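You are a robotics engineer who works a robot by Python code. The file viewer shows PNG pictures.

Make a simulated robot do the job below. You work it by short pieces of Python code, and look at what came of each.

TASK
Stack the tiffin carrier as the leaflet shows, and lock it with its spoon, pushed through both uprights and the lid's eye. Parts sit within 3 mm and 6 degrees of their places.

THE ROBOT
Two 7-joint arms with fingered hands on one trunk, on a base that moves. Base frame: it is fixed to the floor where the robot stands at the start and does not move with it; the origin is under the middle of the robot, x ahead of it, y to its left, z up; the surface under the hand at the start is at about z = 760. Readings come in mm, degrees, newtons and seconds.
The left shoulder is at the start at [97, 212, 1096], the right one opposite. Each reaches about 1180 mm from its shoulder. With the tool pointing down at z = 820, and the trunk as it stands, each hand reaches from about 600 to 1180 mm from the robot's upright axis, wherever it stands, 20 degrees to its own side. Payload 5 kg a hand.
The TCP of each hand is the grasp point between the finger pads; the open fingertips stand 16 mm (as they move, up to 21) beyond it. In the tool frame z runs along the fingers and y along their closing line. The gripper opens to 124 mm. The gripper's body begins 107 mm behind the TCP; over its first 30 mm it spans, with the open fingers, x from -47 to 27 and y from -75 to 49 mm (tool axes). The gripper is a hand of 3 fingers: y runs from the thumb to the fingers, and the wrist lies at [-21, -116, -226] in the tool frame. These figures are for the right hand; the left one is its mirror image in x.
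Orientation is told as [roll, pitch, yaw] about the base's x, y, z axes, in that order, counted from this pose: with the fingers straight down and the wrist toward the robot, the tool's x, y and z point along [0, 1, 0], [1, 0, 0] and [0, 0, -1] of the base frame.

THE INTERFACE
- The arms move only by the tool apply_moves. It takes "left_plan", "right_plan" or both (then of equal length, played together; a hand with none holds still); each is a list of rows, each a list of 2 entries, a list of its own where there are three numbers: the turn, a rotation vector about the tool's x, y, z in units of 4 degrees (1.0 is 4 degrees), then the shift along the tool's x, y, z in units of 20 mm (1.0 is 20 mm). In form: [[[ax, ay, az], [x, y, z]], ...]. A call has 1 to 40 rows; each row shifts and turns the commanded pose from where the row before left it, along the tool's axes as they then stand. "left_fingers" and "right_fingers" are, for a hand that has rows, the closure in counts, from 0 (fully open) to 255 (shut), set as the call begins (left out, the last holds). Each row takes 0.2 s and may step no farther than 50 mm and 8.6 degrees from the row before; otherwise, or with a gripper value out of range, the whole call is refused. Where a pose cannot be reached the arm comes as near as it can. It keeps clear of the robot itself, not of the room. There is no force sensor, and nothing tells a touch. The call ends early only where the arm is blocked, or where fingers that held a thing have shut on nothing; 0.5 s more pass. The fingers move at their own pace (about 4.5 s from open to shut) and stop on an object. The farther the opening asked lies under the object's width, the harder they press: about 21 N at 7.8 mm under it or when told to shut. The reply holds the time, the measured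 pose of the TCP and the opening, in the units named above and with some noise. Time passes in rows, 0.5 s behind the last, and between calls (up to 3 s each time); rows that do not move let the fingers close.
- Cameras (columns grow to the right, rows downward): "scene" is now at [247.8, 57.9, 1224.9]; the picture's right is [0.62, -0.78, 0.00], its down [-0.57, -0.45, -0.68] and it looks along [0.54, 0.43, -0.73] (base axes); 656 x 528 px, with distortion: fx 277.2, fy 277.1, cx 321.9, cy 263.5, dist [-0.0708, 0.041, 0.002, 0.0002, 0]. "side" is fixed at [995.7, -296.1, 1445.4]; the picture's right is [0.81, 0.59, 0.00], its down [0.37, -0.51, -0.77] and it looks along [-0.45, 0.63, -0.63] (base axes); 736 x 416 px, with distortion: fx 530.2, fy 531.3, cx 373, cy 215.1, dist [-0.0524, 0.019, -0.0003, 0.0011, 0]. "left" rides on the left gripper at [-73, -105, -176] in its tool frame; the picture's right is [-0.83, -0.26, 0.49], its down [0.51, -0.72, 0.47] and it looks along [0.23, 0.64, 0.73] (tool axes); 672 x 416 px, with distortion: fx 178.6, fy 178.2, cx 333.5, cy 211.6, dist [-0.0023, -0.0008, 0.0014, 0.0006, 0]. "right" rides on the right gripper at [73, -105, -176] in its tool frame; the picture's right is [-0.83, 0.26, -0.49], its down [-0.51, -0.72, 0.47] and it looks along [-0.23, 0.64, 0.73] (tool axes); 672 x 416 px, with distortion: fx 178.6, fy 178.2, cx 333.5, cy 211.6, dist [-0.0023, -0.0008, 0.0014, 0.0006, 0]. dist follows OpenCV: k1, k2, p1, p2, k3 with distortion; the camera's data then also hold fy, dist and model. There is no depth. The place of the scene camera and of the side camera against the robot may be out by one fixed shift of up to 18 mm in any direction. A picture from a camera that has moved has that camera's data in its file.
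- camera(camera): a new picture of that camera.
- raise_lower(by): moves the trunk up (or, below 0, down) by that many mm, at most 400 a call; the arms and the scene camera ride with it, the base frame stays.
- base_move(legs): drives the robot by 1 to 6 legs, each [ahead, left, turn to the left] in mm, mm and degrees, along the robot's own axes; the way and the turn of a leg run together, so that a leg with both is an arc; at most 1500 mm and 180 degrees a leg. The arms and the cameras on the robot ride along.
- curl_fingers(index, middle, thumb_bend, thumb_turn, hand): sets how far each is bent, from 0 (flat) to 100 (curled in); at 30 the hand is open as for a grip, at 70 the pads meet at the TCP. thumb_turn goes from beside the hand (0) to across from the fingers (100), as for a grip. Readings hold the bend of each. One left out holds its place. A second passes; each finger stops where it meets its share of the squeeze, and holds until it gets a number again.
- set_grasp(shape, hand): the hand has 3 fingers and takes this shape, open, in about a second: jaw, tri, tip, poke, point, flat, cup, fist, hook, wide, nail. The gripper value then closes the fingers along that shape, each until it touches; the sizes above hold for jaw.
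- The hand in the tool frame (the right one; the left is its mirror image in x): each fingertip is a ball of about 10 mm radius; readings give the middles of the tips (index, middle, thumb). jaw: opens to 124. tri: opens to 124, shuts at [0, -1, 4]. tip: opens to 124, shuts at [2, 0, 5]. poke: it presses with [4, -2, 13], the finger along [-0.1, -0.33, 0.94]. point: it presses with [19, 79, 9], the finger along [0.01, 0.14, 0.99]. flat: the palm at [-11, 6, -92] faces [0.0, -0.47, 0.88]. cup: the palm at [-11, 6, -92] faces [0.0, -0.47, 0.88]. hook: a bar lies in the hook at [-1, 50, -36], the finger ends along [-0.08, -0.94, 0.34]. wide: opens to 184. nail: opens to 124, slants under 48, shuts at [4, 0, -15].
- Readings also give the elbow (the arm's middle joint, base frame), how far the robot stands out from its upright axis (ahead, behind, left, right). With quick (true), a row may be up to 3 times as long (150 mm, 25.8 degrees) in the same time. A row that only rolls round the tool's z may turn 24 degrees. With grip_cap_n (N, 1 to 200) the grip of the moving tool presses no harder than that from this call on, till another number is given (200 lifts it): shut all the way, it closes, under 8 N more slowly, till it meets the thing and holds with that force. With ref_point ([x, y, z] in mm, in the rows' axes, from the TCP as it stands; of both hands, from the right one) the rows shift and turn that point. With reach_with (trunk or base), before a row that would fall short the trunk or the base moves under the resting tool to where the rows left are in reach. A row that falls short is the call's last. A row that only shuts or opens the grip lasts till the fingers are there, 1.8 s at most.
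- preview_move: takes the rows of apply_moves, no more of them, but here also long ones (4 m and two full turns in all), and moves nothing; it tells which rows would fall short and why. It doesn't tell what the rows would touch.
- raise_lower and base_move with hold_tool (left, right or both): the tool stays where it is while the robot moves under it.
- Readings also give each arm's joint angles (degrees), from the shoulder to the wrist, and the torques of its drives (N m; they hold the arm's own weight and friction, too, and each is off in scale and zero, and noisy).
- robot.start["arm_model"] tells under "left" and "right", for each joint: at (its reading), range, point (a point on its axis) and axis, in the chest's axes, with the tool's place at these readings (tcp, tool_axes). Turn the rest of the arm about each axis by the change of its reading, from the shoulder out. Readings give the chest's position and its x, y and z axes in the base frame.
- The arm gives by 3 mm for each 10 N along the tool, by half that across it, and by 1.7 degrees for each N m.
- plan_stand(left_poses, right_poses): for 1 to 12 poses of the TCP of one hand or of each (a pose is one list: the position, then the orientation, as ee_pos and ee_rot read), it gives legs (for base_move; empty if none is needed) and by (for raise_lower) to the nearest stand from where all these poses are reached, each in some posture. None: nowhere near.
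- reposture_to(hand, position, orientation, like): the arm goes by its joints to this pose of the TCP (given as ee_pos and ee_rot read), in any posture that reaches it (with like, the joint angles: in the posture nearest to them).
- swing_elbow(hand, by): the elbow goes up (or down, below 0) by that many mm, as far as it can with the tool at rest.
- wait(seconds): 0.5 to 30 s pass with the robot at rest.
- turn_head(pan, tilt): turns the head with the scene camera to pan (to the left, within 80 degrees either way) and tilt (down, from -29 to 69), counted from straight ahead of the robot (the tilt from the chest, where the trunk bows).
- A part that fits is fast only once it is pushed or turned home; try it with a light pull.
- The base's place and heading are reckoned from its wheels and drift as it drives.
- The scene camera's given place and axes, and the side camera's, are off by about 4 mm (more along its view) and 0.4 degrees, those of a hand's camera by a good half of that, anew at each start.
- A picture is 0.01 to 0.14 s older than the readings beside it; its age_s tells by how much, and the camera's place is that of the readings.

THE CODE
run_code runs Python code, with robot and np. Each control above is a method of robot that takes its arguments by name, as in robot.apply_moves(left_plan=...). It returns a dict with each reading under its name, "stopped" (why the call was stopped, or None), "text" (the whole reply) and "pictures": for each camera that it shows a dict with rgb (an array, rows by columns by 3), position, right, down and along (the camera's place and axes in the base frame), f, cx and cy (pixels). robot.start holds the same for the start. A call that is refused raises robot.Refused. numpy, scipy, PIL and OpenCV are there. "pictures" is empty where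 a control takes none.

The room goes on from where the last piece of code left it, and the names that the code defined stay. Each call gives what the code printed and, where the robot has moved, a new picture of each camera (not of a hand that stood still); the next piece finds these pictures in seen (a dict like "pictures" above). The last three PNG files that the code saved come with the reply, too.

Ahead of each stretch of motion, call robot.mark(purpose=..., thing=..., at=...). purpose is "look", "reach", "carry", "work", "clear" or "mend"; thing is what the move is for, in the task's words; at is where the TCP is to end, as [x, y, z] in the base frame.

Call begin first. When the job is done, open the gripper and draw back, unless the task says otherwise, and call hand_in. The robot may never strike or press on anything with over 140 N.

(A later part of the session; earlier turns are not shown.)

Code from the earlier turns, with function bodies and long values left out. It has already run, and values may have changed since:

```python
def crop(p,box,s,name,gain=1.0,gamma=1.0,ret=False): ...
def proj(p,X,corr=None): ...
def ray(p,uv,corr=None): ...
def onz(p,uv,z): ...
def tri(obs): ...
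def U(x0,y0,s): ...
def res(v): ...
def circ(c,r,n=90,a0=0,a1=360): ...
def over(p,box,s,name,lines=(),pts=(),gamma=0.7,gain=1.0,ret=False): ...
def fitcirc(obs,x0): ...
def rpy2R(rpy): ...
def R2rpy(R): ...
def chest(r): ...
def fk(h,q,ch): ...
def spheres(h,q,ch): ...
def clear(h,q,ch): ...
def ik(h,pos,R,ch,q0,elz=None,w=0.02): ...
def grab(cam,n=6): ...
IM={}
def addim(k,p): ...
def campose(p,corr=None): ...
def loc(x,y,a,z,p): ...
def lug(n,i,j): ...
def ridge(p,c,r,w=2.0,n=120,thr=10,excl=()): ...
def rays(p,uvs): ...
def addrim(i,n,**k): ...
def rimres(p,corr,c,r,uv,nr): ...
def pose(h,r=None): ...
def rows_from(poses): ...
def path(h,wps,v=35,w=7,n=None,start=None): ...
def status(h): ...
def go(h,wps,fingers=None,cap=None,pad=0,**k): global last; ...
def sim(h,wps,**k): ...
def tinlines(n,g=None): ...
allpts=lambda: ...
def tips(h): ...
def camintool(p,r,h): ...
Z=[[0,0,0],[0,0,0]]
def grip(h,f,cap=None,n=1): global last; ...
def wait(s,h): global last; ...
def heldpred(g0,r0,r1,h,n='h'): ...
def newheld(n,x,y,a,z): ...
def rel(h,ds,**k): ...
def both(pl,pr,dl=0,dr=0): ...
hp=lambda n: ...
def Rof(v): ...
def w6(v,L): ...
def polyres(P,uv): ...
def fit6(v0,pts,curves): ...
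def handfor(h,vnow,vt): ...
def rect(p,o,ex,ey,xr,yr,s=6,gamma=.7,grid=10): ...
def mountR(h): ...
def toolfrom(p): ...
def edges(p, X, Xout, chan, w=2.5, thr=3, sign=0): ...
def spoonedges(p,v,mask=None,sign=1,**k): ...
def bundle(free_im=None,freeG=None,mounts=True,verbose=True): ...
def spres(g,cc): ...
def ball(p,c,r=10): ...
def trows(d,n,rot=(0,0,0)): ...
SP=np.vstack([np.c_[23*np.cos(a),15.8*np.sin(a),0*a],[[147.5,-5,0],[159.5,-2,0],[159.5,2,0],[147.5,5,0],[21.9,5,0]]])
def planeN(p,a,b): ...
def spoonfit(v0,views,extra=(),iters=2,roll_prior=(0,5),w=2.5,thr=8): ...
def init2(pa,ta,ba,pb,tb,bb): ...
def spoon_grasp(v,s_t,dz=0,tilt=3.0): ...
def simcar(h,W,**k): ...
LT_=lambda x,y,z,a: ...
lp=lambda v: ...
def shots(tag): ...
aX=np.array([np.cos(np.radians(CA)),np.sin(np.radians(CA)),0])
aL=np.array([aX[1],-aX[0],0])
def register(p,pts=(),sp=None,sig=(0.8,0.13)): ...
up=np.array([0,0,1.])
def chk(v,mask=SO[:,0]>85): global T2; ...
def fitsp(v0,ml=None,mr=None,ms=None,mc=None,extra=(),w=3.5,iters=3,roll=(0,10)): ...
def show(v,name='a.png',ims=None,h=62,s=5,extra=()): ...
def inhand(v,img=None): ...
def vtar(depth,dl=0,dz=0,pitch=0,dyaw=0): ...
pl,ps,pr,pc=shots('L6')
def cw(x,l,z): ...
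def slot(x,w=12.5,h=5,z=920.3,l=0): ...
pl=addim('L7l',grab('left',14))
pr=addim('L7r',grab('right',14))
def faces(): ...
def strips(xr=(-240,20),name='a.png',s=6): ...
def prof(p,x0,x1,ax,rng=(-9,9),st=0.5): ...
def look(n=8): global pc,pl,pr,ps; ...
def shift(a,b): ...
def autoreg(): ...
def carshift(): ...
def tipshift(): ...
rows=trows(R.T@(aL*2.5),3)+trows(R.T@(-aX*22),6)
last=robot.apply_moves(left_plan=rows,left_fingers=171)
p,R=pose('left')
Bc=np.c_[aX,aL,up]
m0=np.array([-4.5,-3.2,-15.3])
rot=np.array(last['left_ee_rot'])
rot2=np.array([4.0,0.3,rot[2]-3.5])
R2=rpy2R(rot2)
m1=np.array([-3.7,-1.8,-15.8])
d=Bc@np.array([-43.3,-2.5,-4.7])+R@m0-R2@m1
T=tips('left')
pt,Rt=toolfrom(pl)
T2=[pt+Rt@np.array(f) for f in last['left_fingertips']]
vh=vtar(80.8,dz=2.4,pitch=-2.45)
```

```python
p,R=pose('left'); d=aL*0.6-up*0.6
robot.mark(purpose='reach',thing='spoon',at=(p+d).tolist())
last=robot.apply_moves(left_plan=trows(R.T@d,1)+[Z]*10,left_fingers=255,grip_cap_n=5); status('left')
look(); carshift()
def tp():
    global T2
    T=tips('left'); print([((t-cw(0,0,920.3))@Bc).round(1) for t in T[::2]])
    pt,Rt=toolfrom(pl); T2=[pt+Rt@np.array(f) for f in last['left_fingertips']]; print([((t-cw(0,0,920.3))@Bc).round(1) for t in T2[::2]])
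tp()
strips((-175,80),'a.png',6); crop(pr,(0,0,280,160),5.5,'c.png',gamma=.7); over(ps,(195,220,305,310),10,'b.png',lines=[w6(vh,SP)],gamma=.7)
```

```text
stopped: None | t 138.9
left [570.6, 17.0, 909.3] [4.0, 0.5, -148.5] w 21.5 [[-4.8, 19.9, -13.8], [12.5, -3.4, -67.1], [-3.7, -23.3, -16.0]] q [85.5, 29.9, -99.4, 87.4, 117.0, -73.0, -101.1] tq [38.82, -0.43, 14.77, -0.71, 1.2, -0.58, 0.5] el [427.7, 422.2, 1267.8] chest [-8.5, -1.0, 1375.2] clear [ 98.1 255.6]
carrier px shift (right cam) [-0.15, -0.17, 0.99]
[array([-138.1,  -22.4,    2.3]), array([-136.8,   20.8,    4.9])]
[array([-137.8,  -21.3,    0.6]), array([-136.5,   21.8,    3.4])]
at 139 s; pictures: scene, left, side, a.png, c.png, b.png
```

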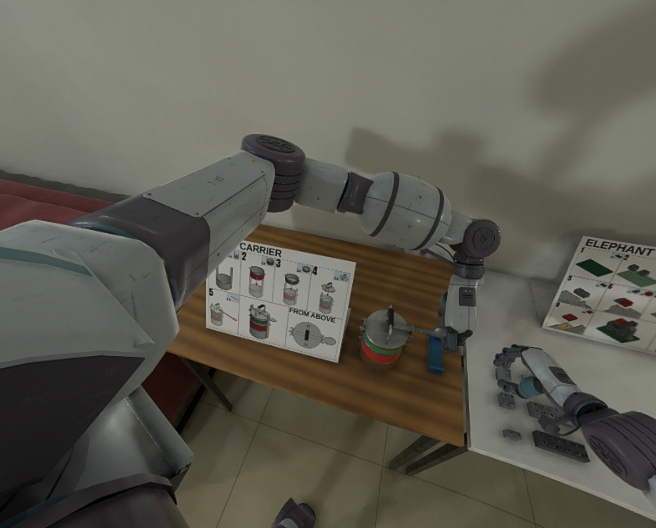

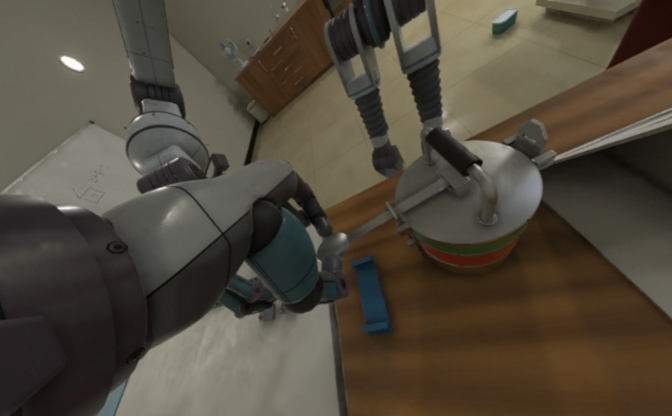

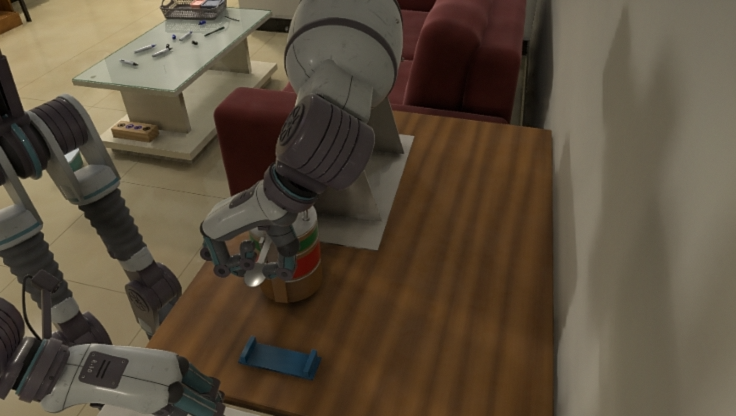

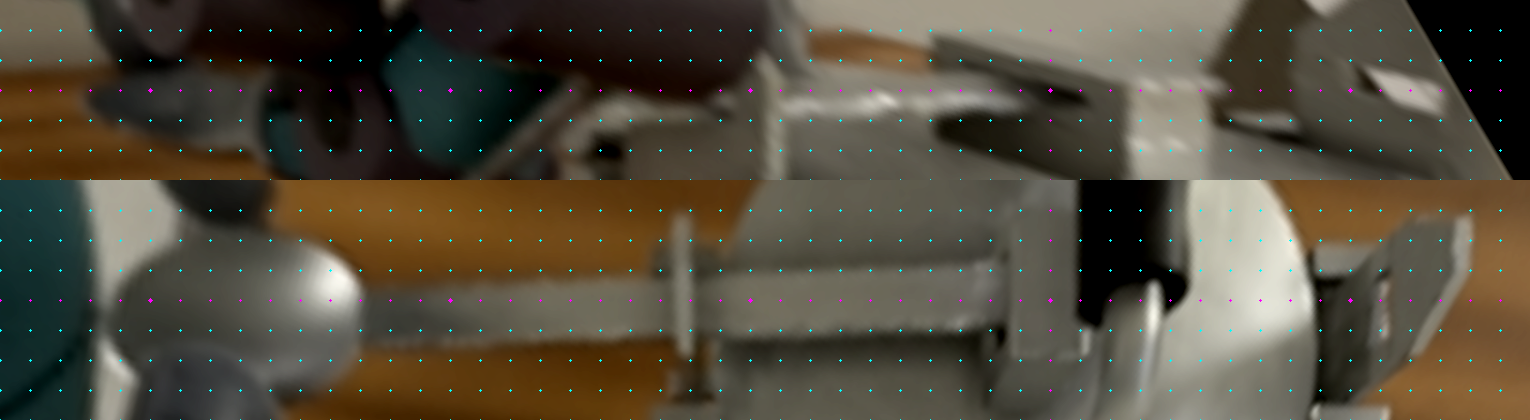

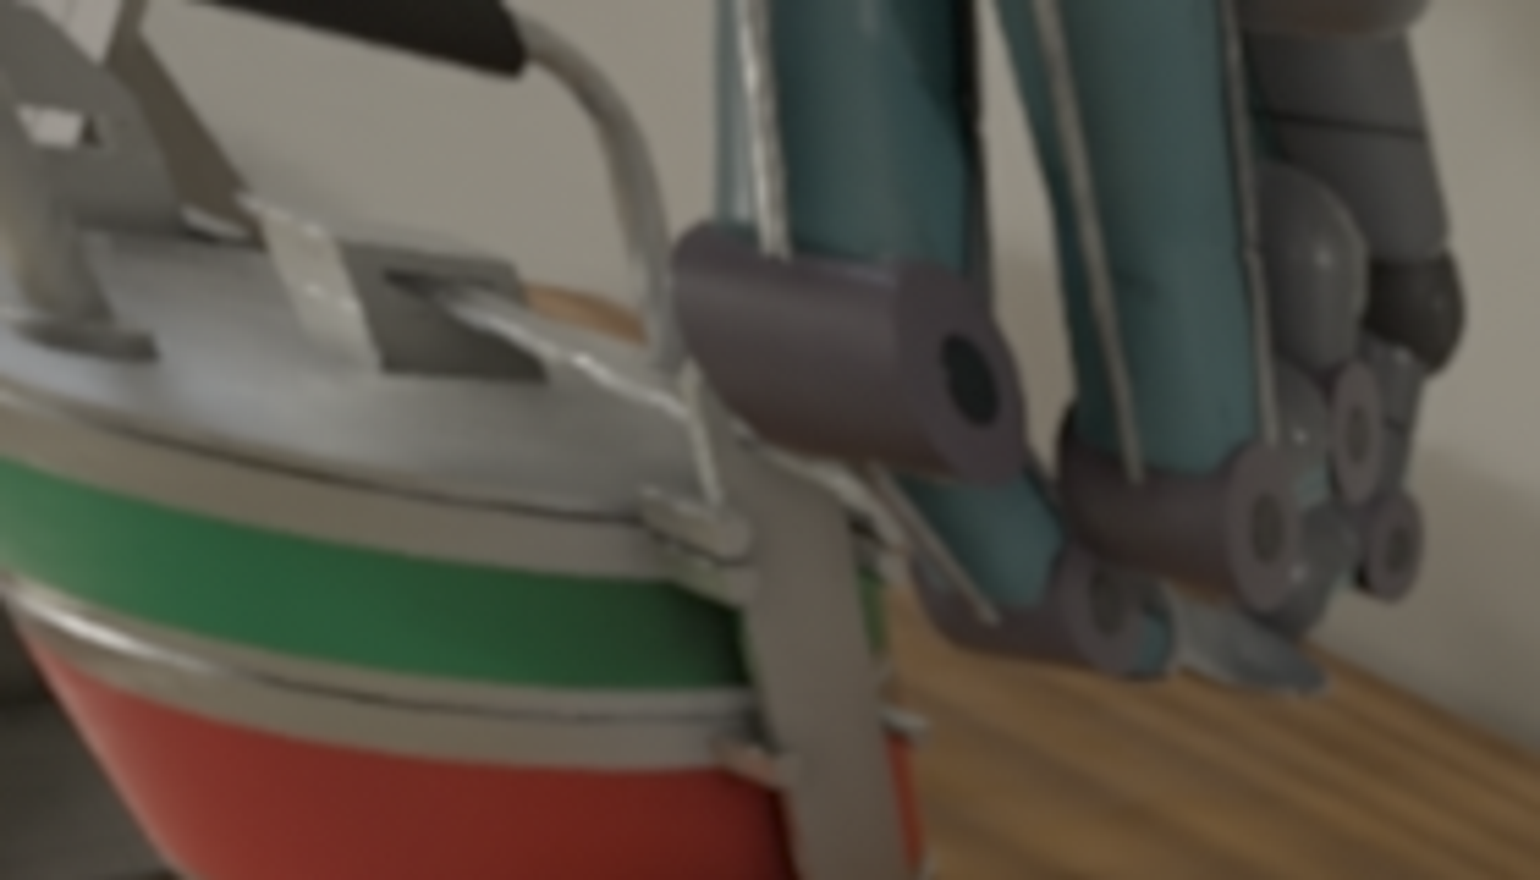

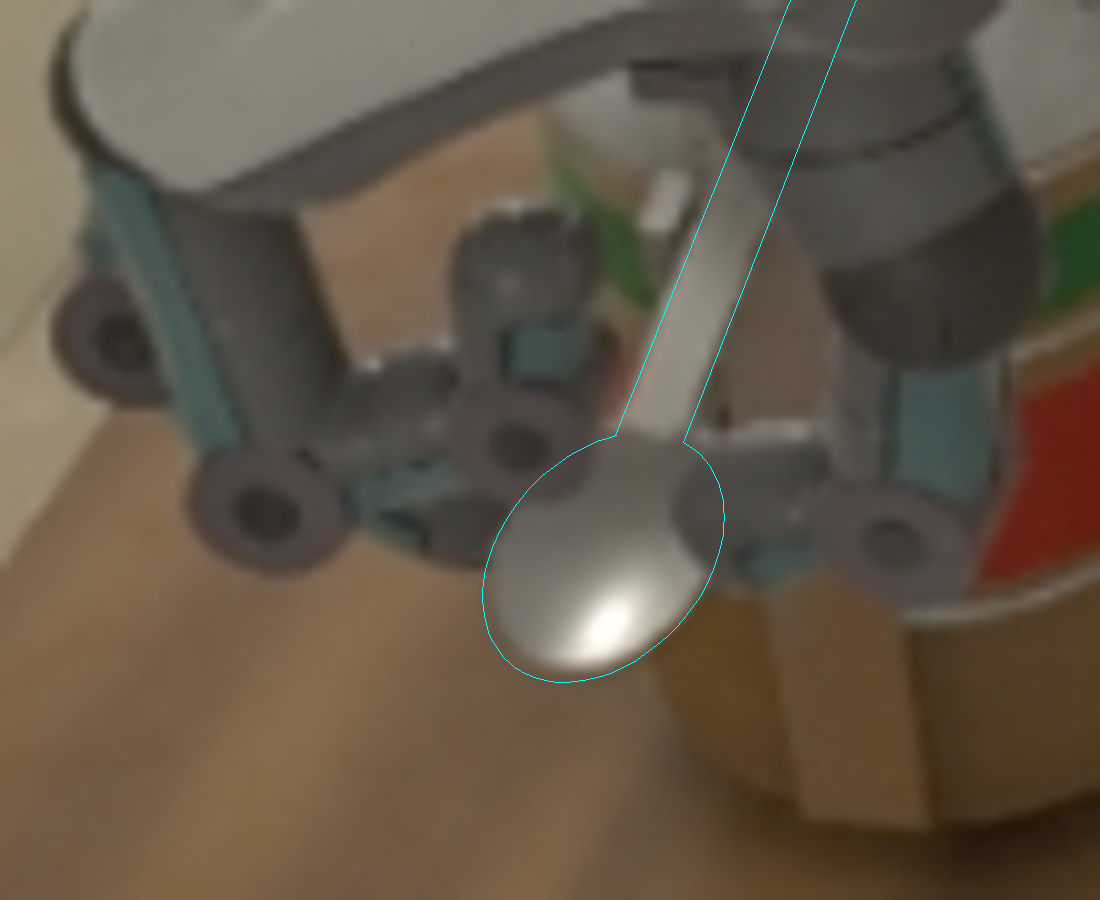

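```python
def regL(n=2):
    ref=IM['L7l']; o=cw(57.3,0,920.3)
    for i in range(n):
        dx,dy,cc=shift(rect(ref,o,aL,up,(-13,13),(-7,15),s=5,grid=0),rect(pl,o,aL,up,(-13,13),(-7,15),s=5,grid=0)); print('L',round(dx/5,2),round(dy/5,2),round(cc,2))
        if cc>0.6: register(pl,[(o,proj(pl,o+aL*dx/5+up*dy/5),0.2)],sig=(1.2,0.1))
regL()
strips((-70,25),'a.png',16); strips((-170,-75),'b.png',16); strips((-10,85),'c.png',16)
```

```text
L -0.11 -3.0 0.85
M8l [0.05, -1.68, -0.65, 0.03, 0.01, -0.03] [ 0.  -0.2]
L -0.12 -0.12 0.87
M8l [0.11, -1.65, -0.72, 0.03, 0.01, -0.02] [ 0.  -0.2]
at 139 s; pictures: a.png, b.png, c.png
```

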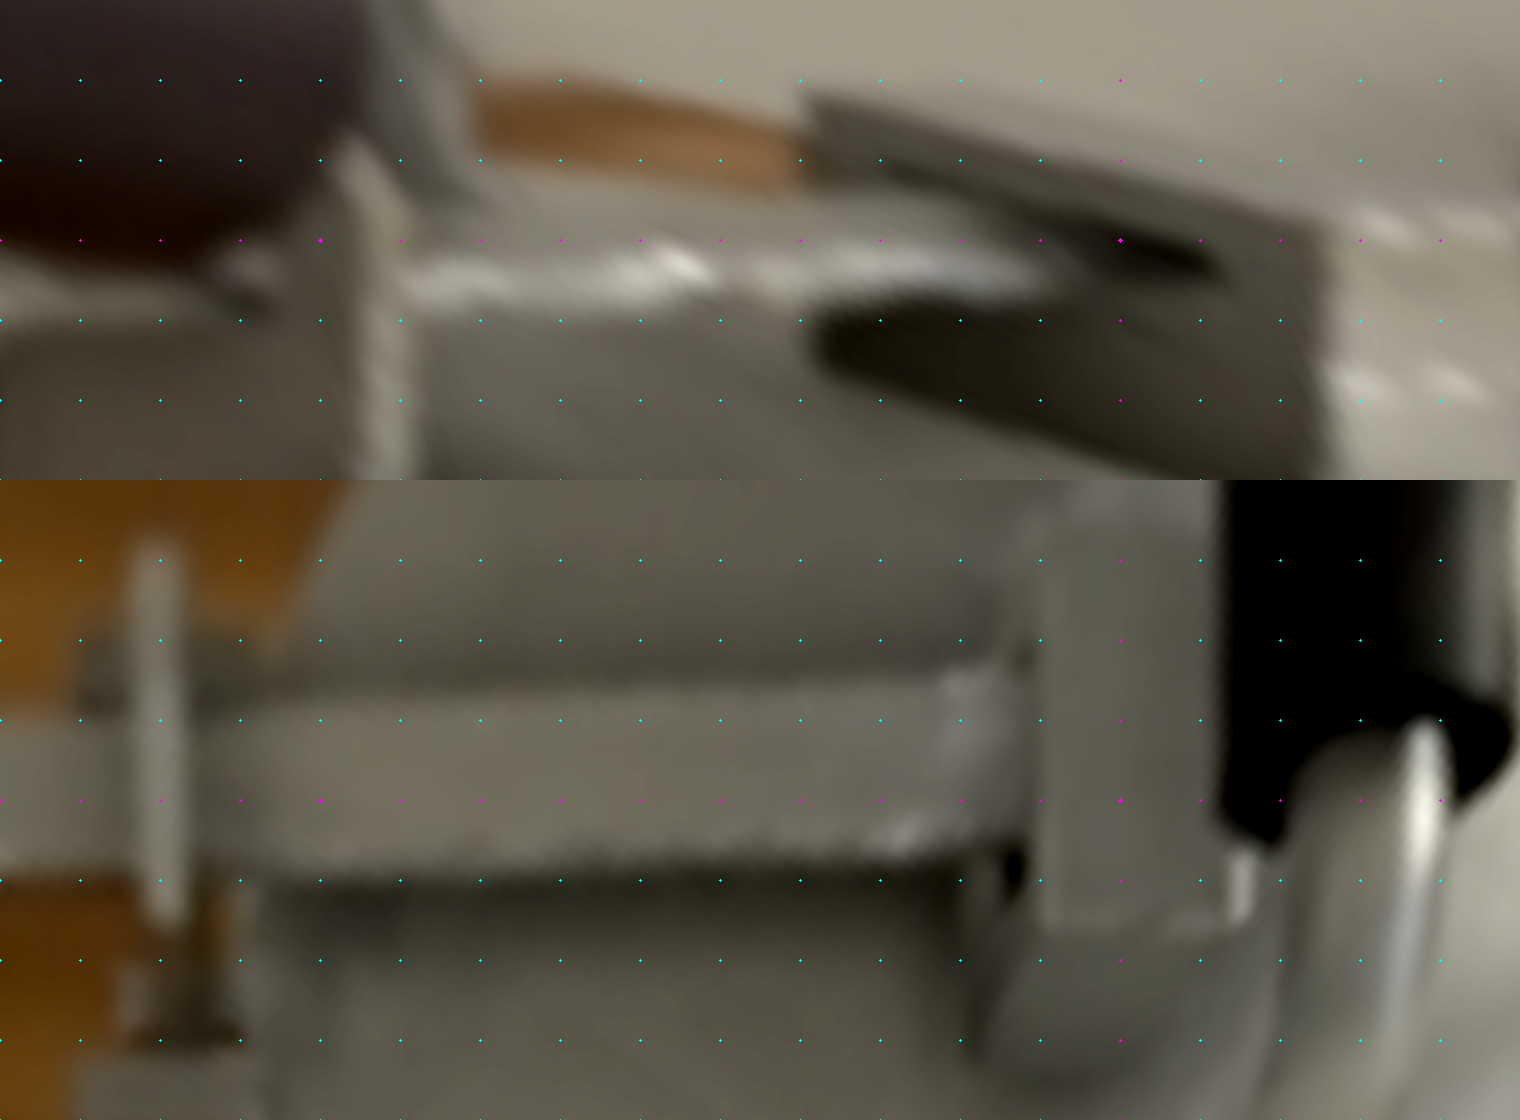

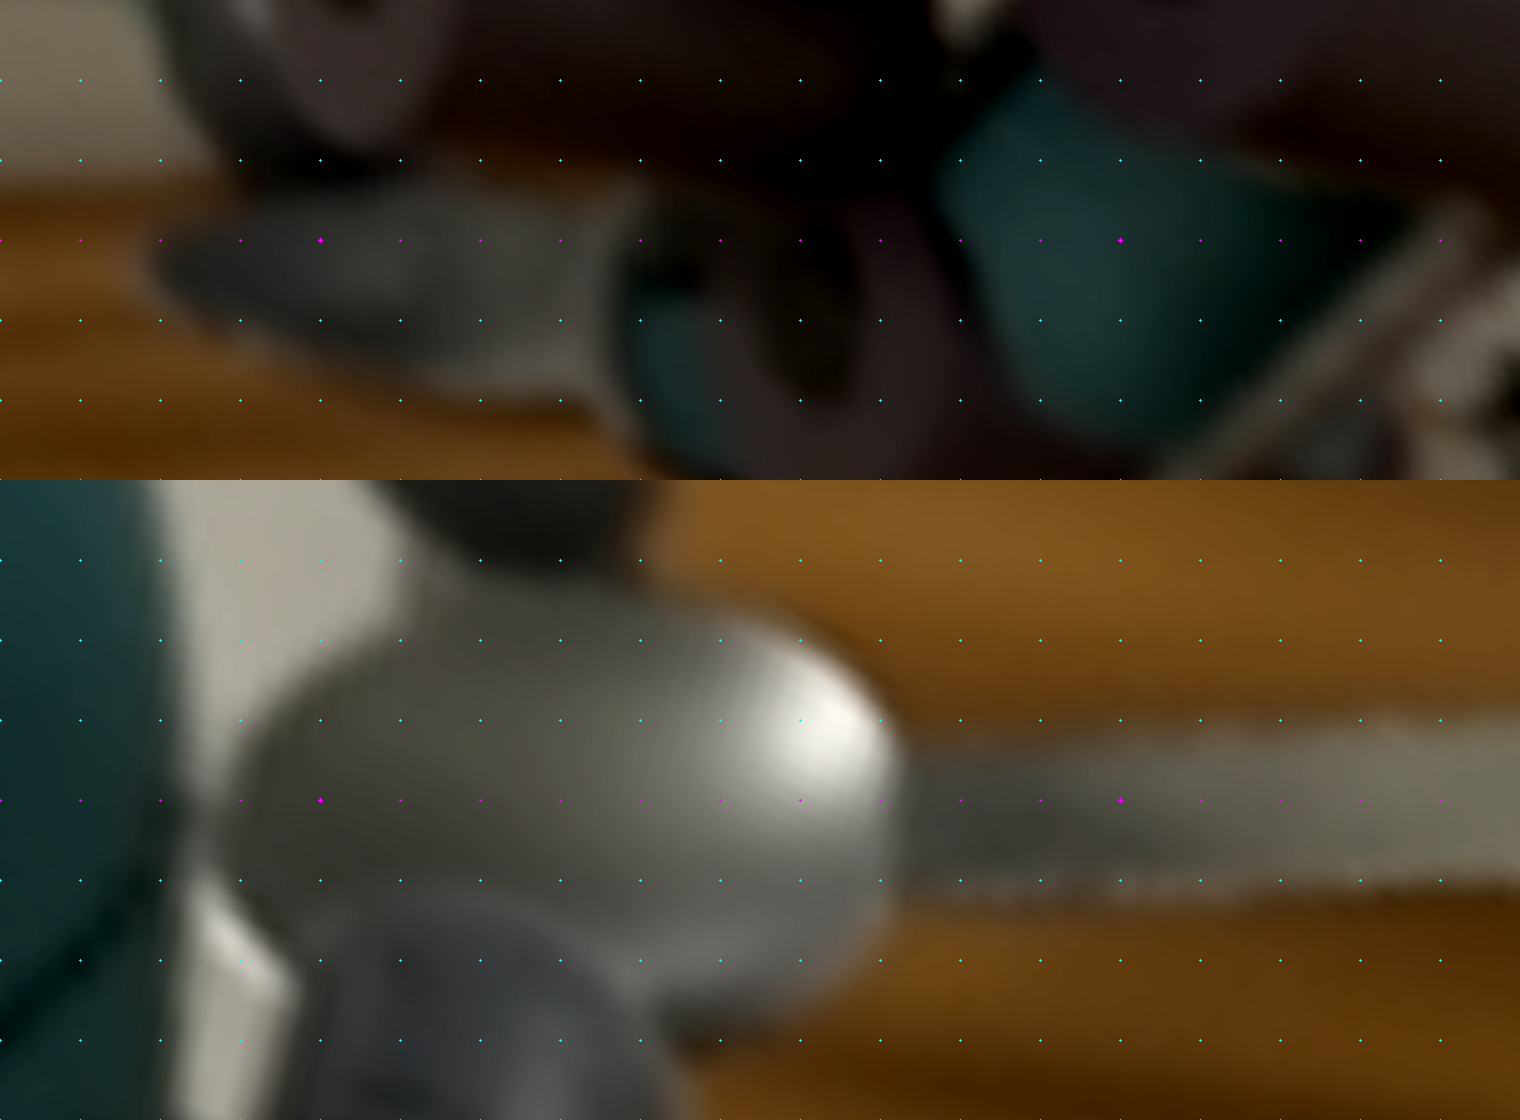

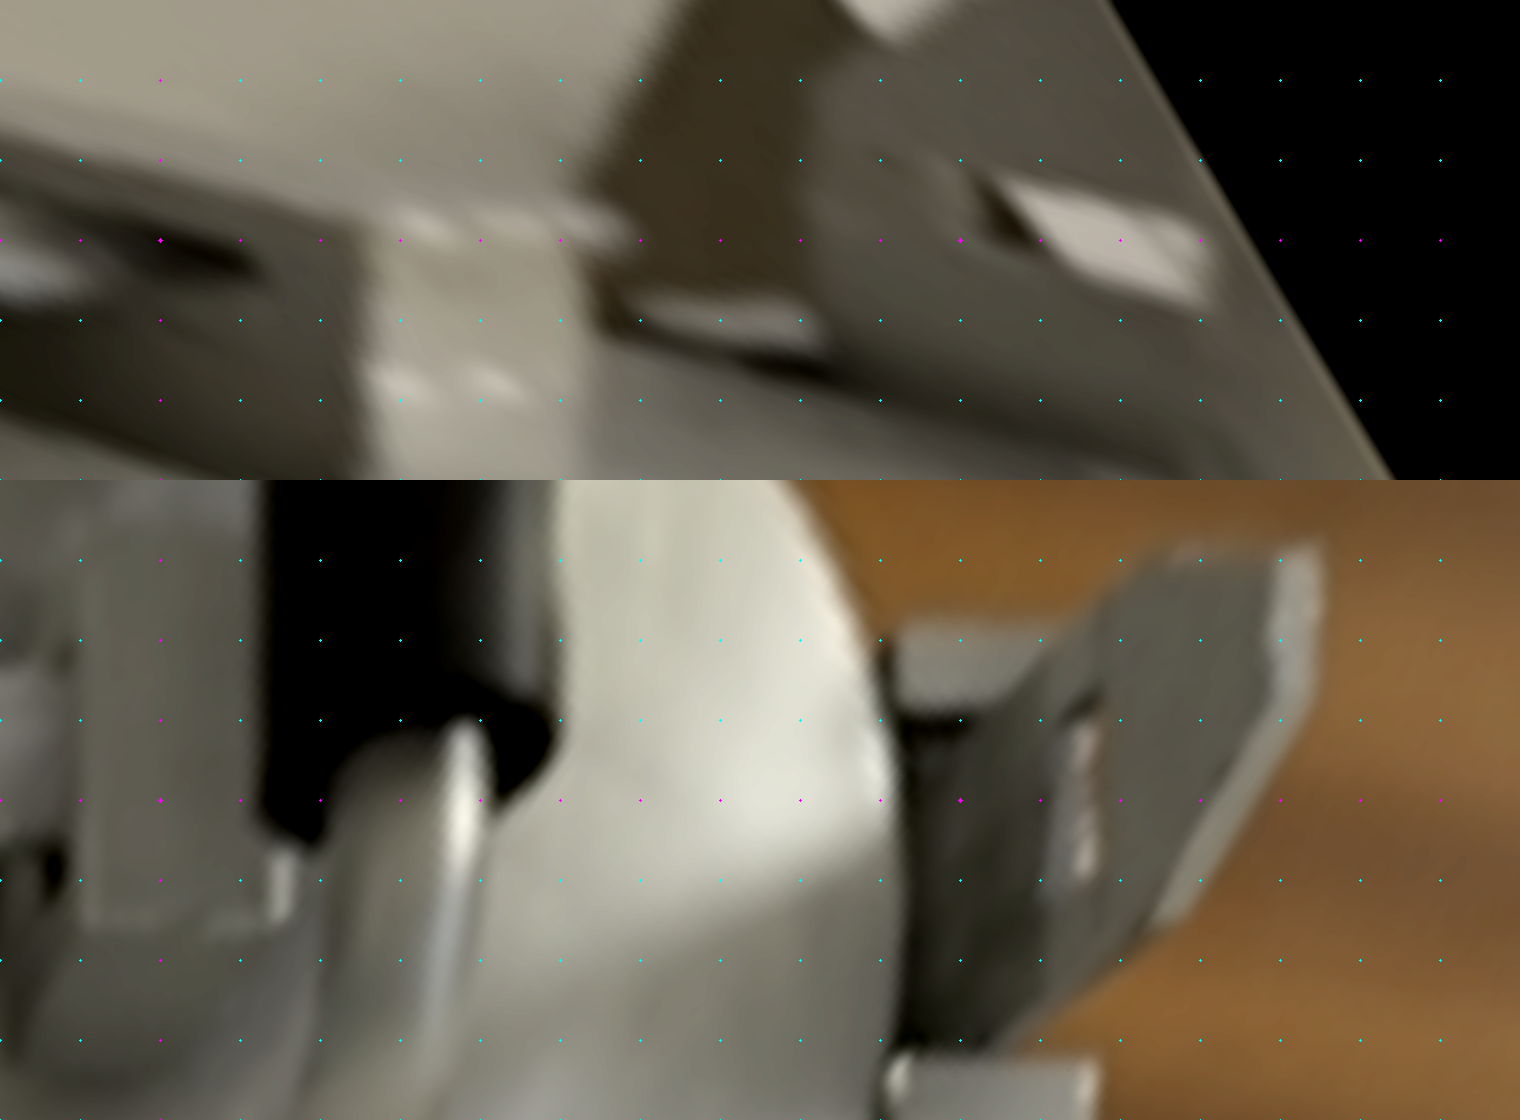

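```python
p,R=pose('left'); d=aX*31+up*2.3-aL*0.75
robot.mark(purpose='work',thing='spoon',at=(p+d).tolist())
rel('left',[np.r_[aX*13+up*1.9-aL*0.6,1.0,0,-0.8],np.r_[d,1.3,0,-1.0]],v=5)
look(); carshift(); tp()
strips((-70,25),'a.png',16); strips((-10,85),'c.png',16); crop(pr,(0,0,280,160),5.5,'b.png',gamma=.7)
```

```text
stopped: None | t 141.0
left [554.9, 44.5, 911.2] [5.4, 0.5, -149.5] w 21.2 [[-5.4, 19.0, -13.7], [12.5, -3.4, -67.1], [-2.6, -22.7, -16.1]] q [84.9, 34.2, -98.7, 91.7, 116.2, -72.6, -102.6] tq [37.6, 0.85, 14.94, -0.12, 1.19, -0.61, 0.43] el [412.0, 449.3, 1267.5] chest [-8.5, -1.0, 1375.1] clear [ 90.  260.6]
carrier px shift (right cam) [-0.16, -0.14, 0.99]
[array([-105.2,  -22.1,    3.9]), array([-106.3,   19.6,    6.9])]
[array([-103.4,  -23.3,    4.5]), array([-104.5,   18.4,    7.4])]
at 141 s; pictures: scene, left, side, a.png, c.png, b.png
```

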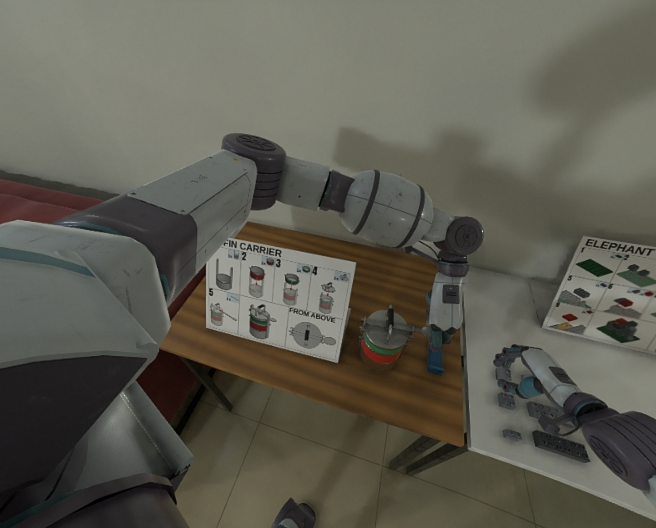

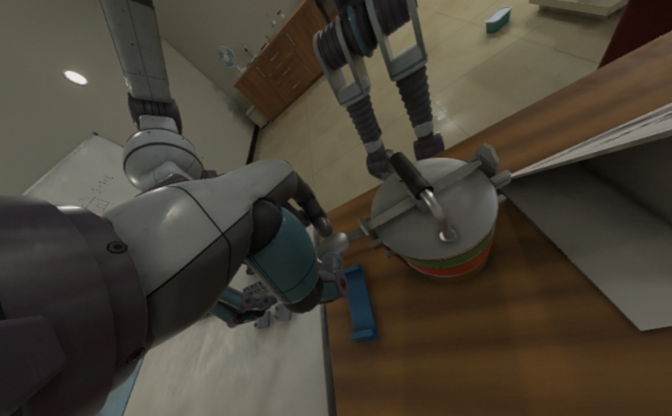

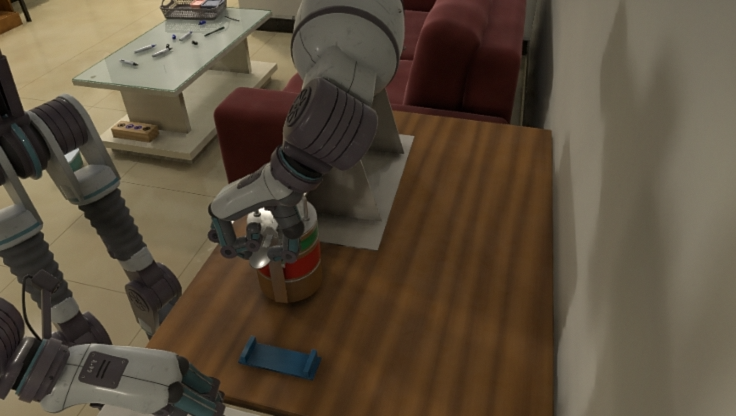

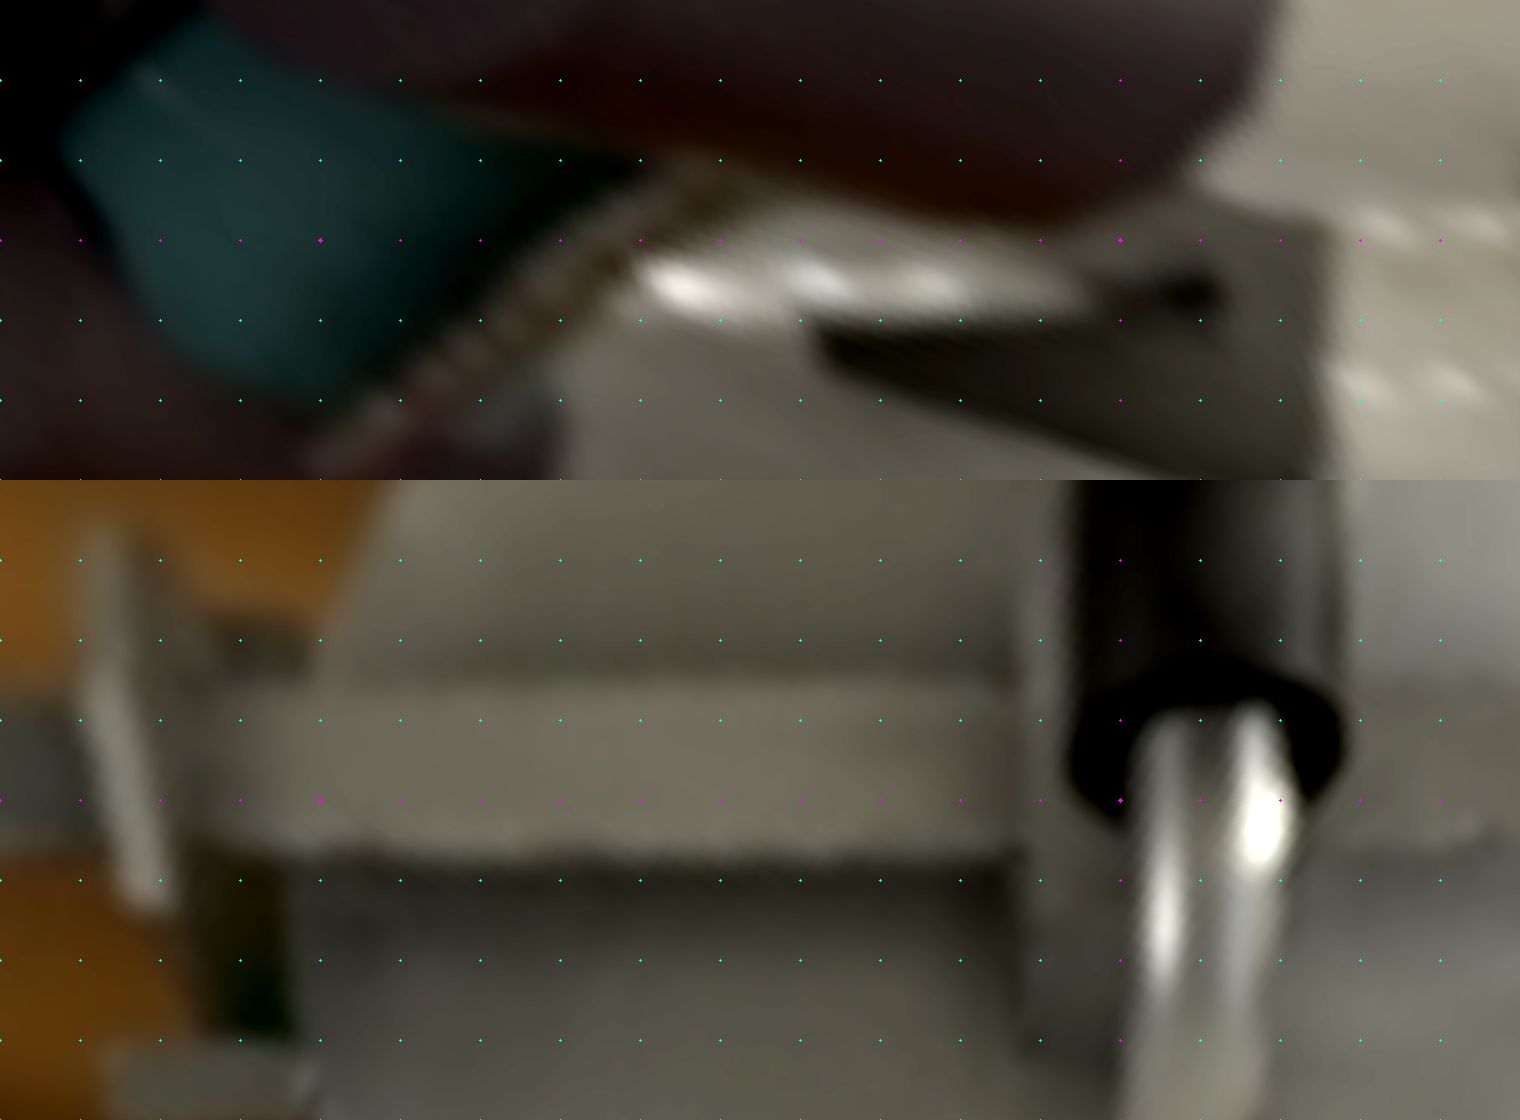

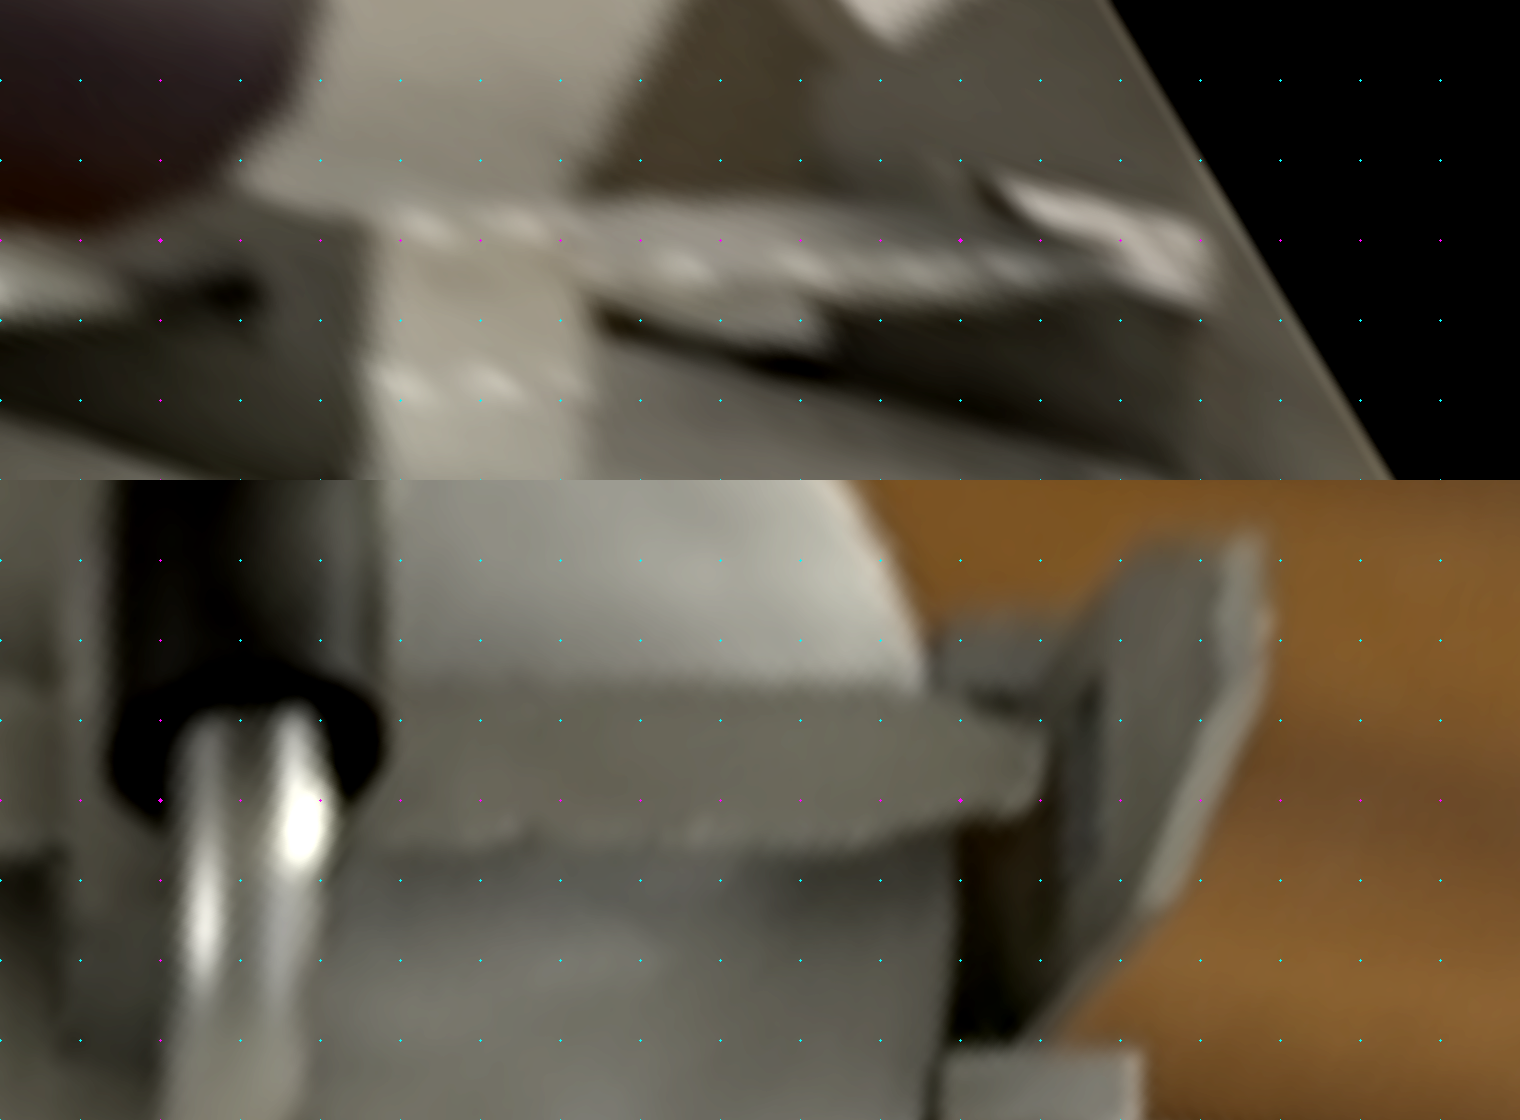

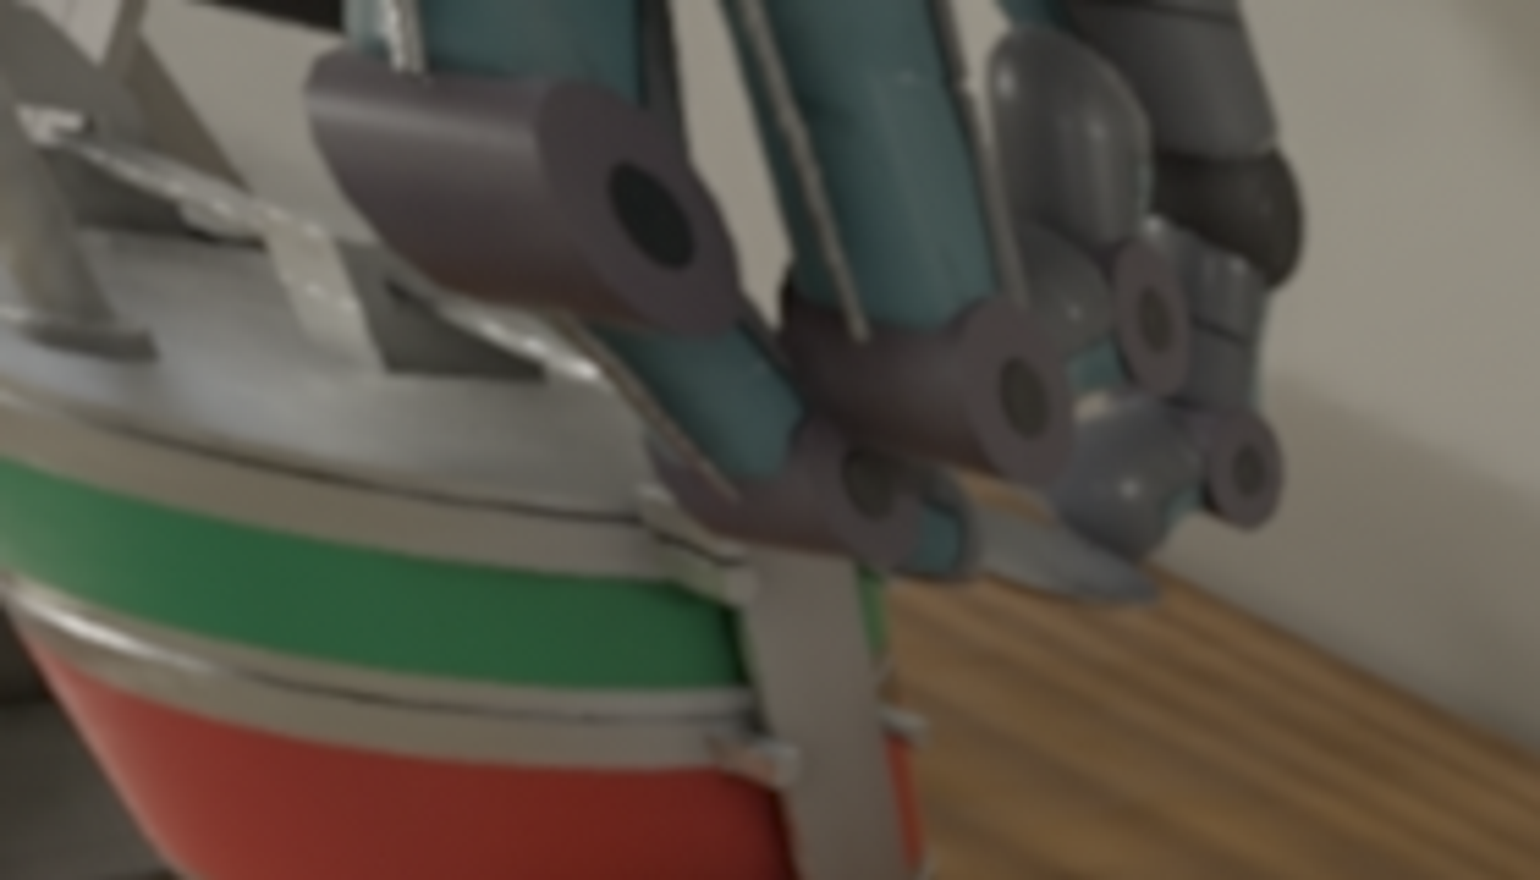

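```python
p,R=pose('left')
robot.mark(purpose='work',thing='spoon',at=(p+aX*20.5).tolist())
rel('left',[np.r_[aX*8+aL*0.3+up*0.2,-0.22,0,-0.1]],v=4)
look(); carshift(); tp()
strips((-125,-30),'a.png',16); strips((-10,85),'c.png',16)
```

```text
stopped: None | t 142.5
left [552.2, 51.1, 910.2] [5.0, 0.5, -149.8] w 21.2 [[-5.4, 19.0, -13.7], [12.5, -3.4, -67.1], [-2.6, -22.7, -16.1]] q [85.7, 34.7, -99.7, 92.3, 116.6, -72.6, -102.9] tq [36.58, 0.11, 15.52, -0.67, 1.21, -0.6, 0.37] el [413.9, 456.5, 1271.3] chest [-8.1, -0.9, 1374.8] clear [ 91.2 261.1]
carrier px shift (right cam) [-0.06, -0.54, 0.98]
[array([-98.1, -21.3,   2.9]), array([-99.4,  20.4,   5.9])]
[array([-97.2, -22.6,   2.9]), array([-98.6,  19.1,   5.8])]
at 142 s; pictures: scene, left, side, a.png, c.png
```

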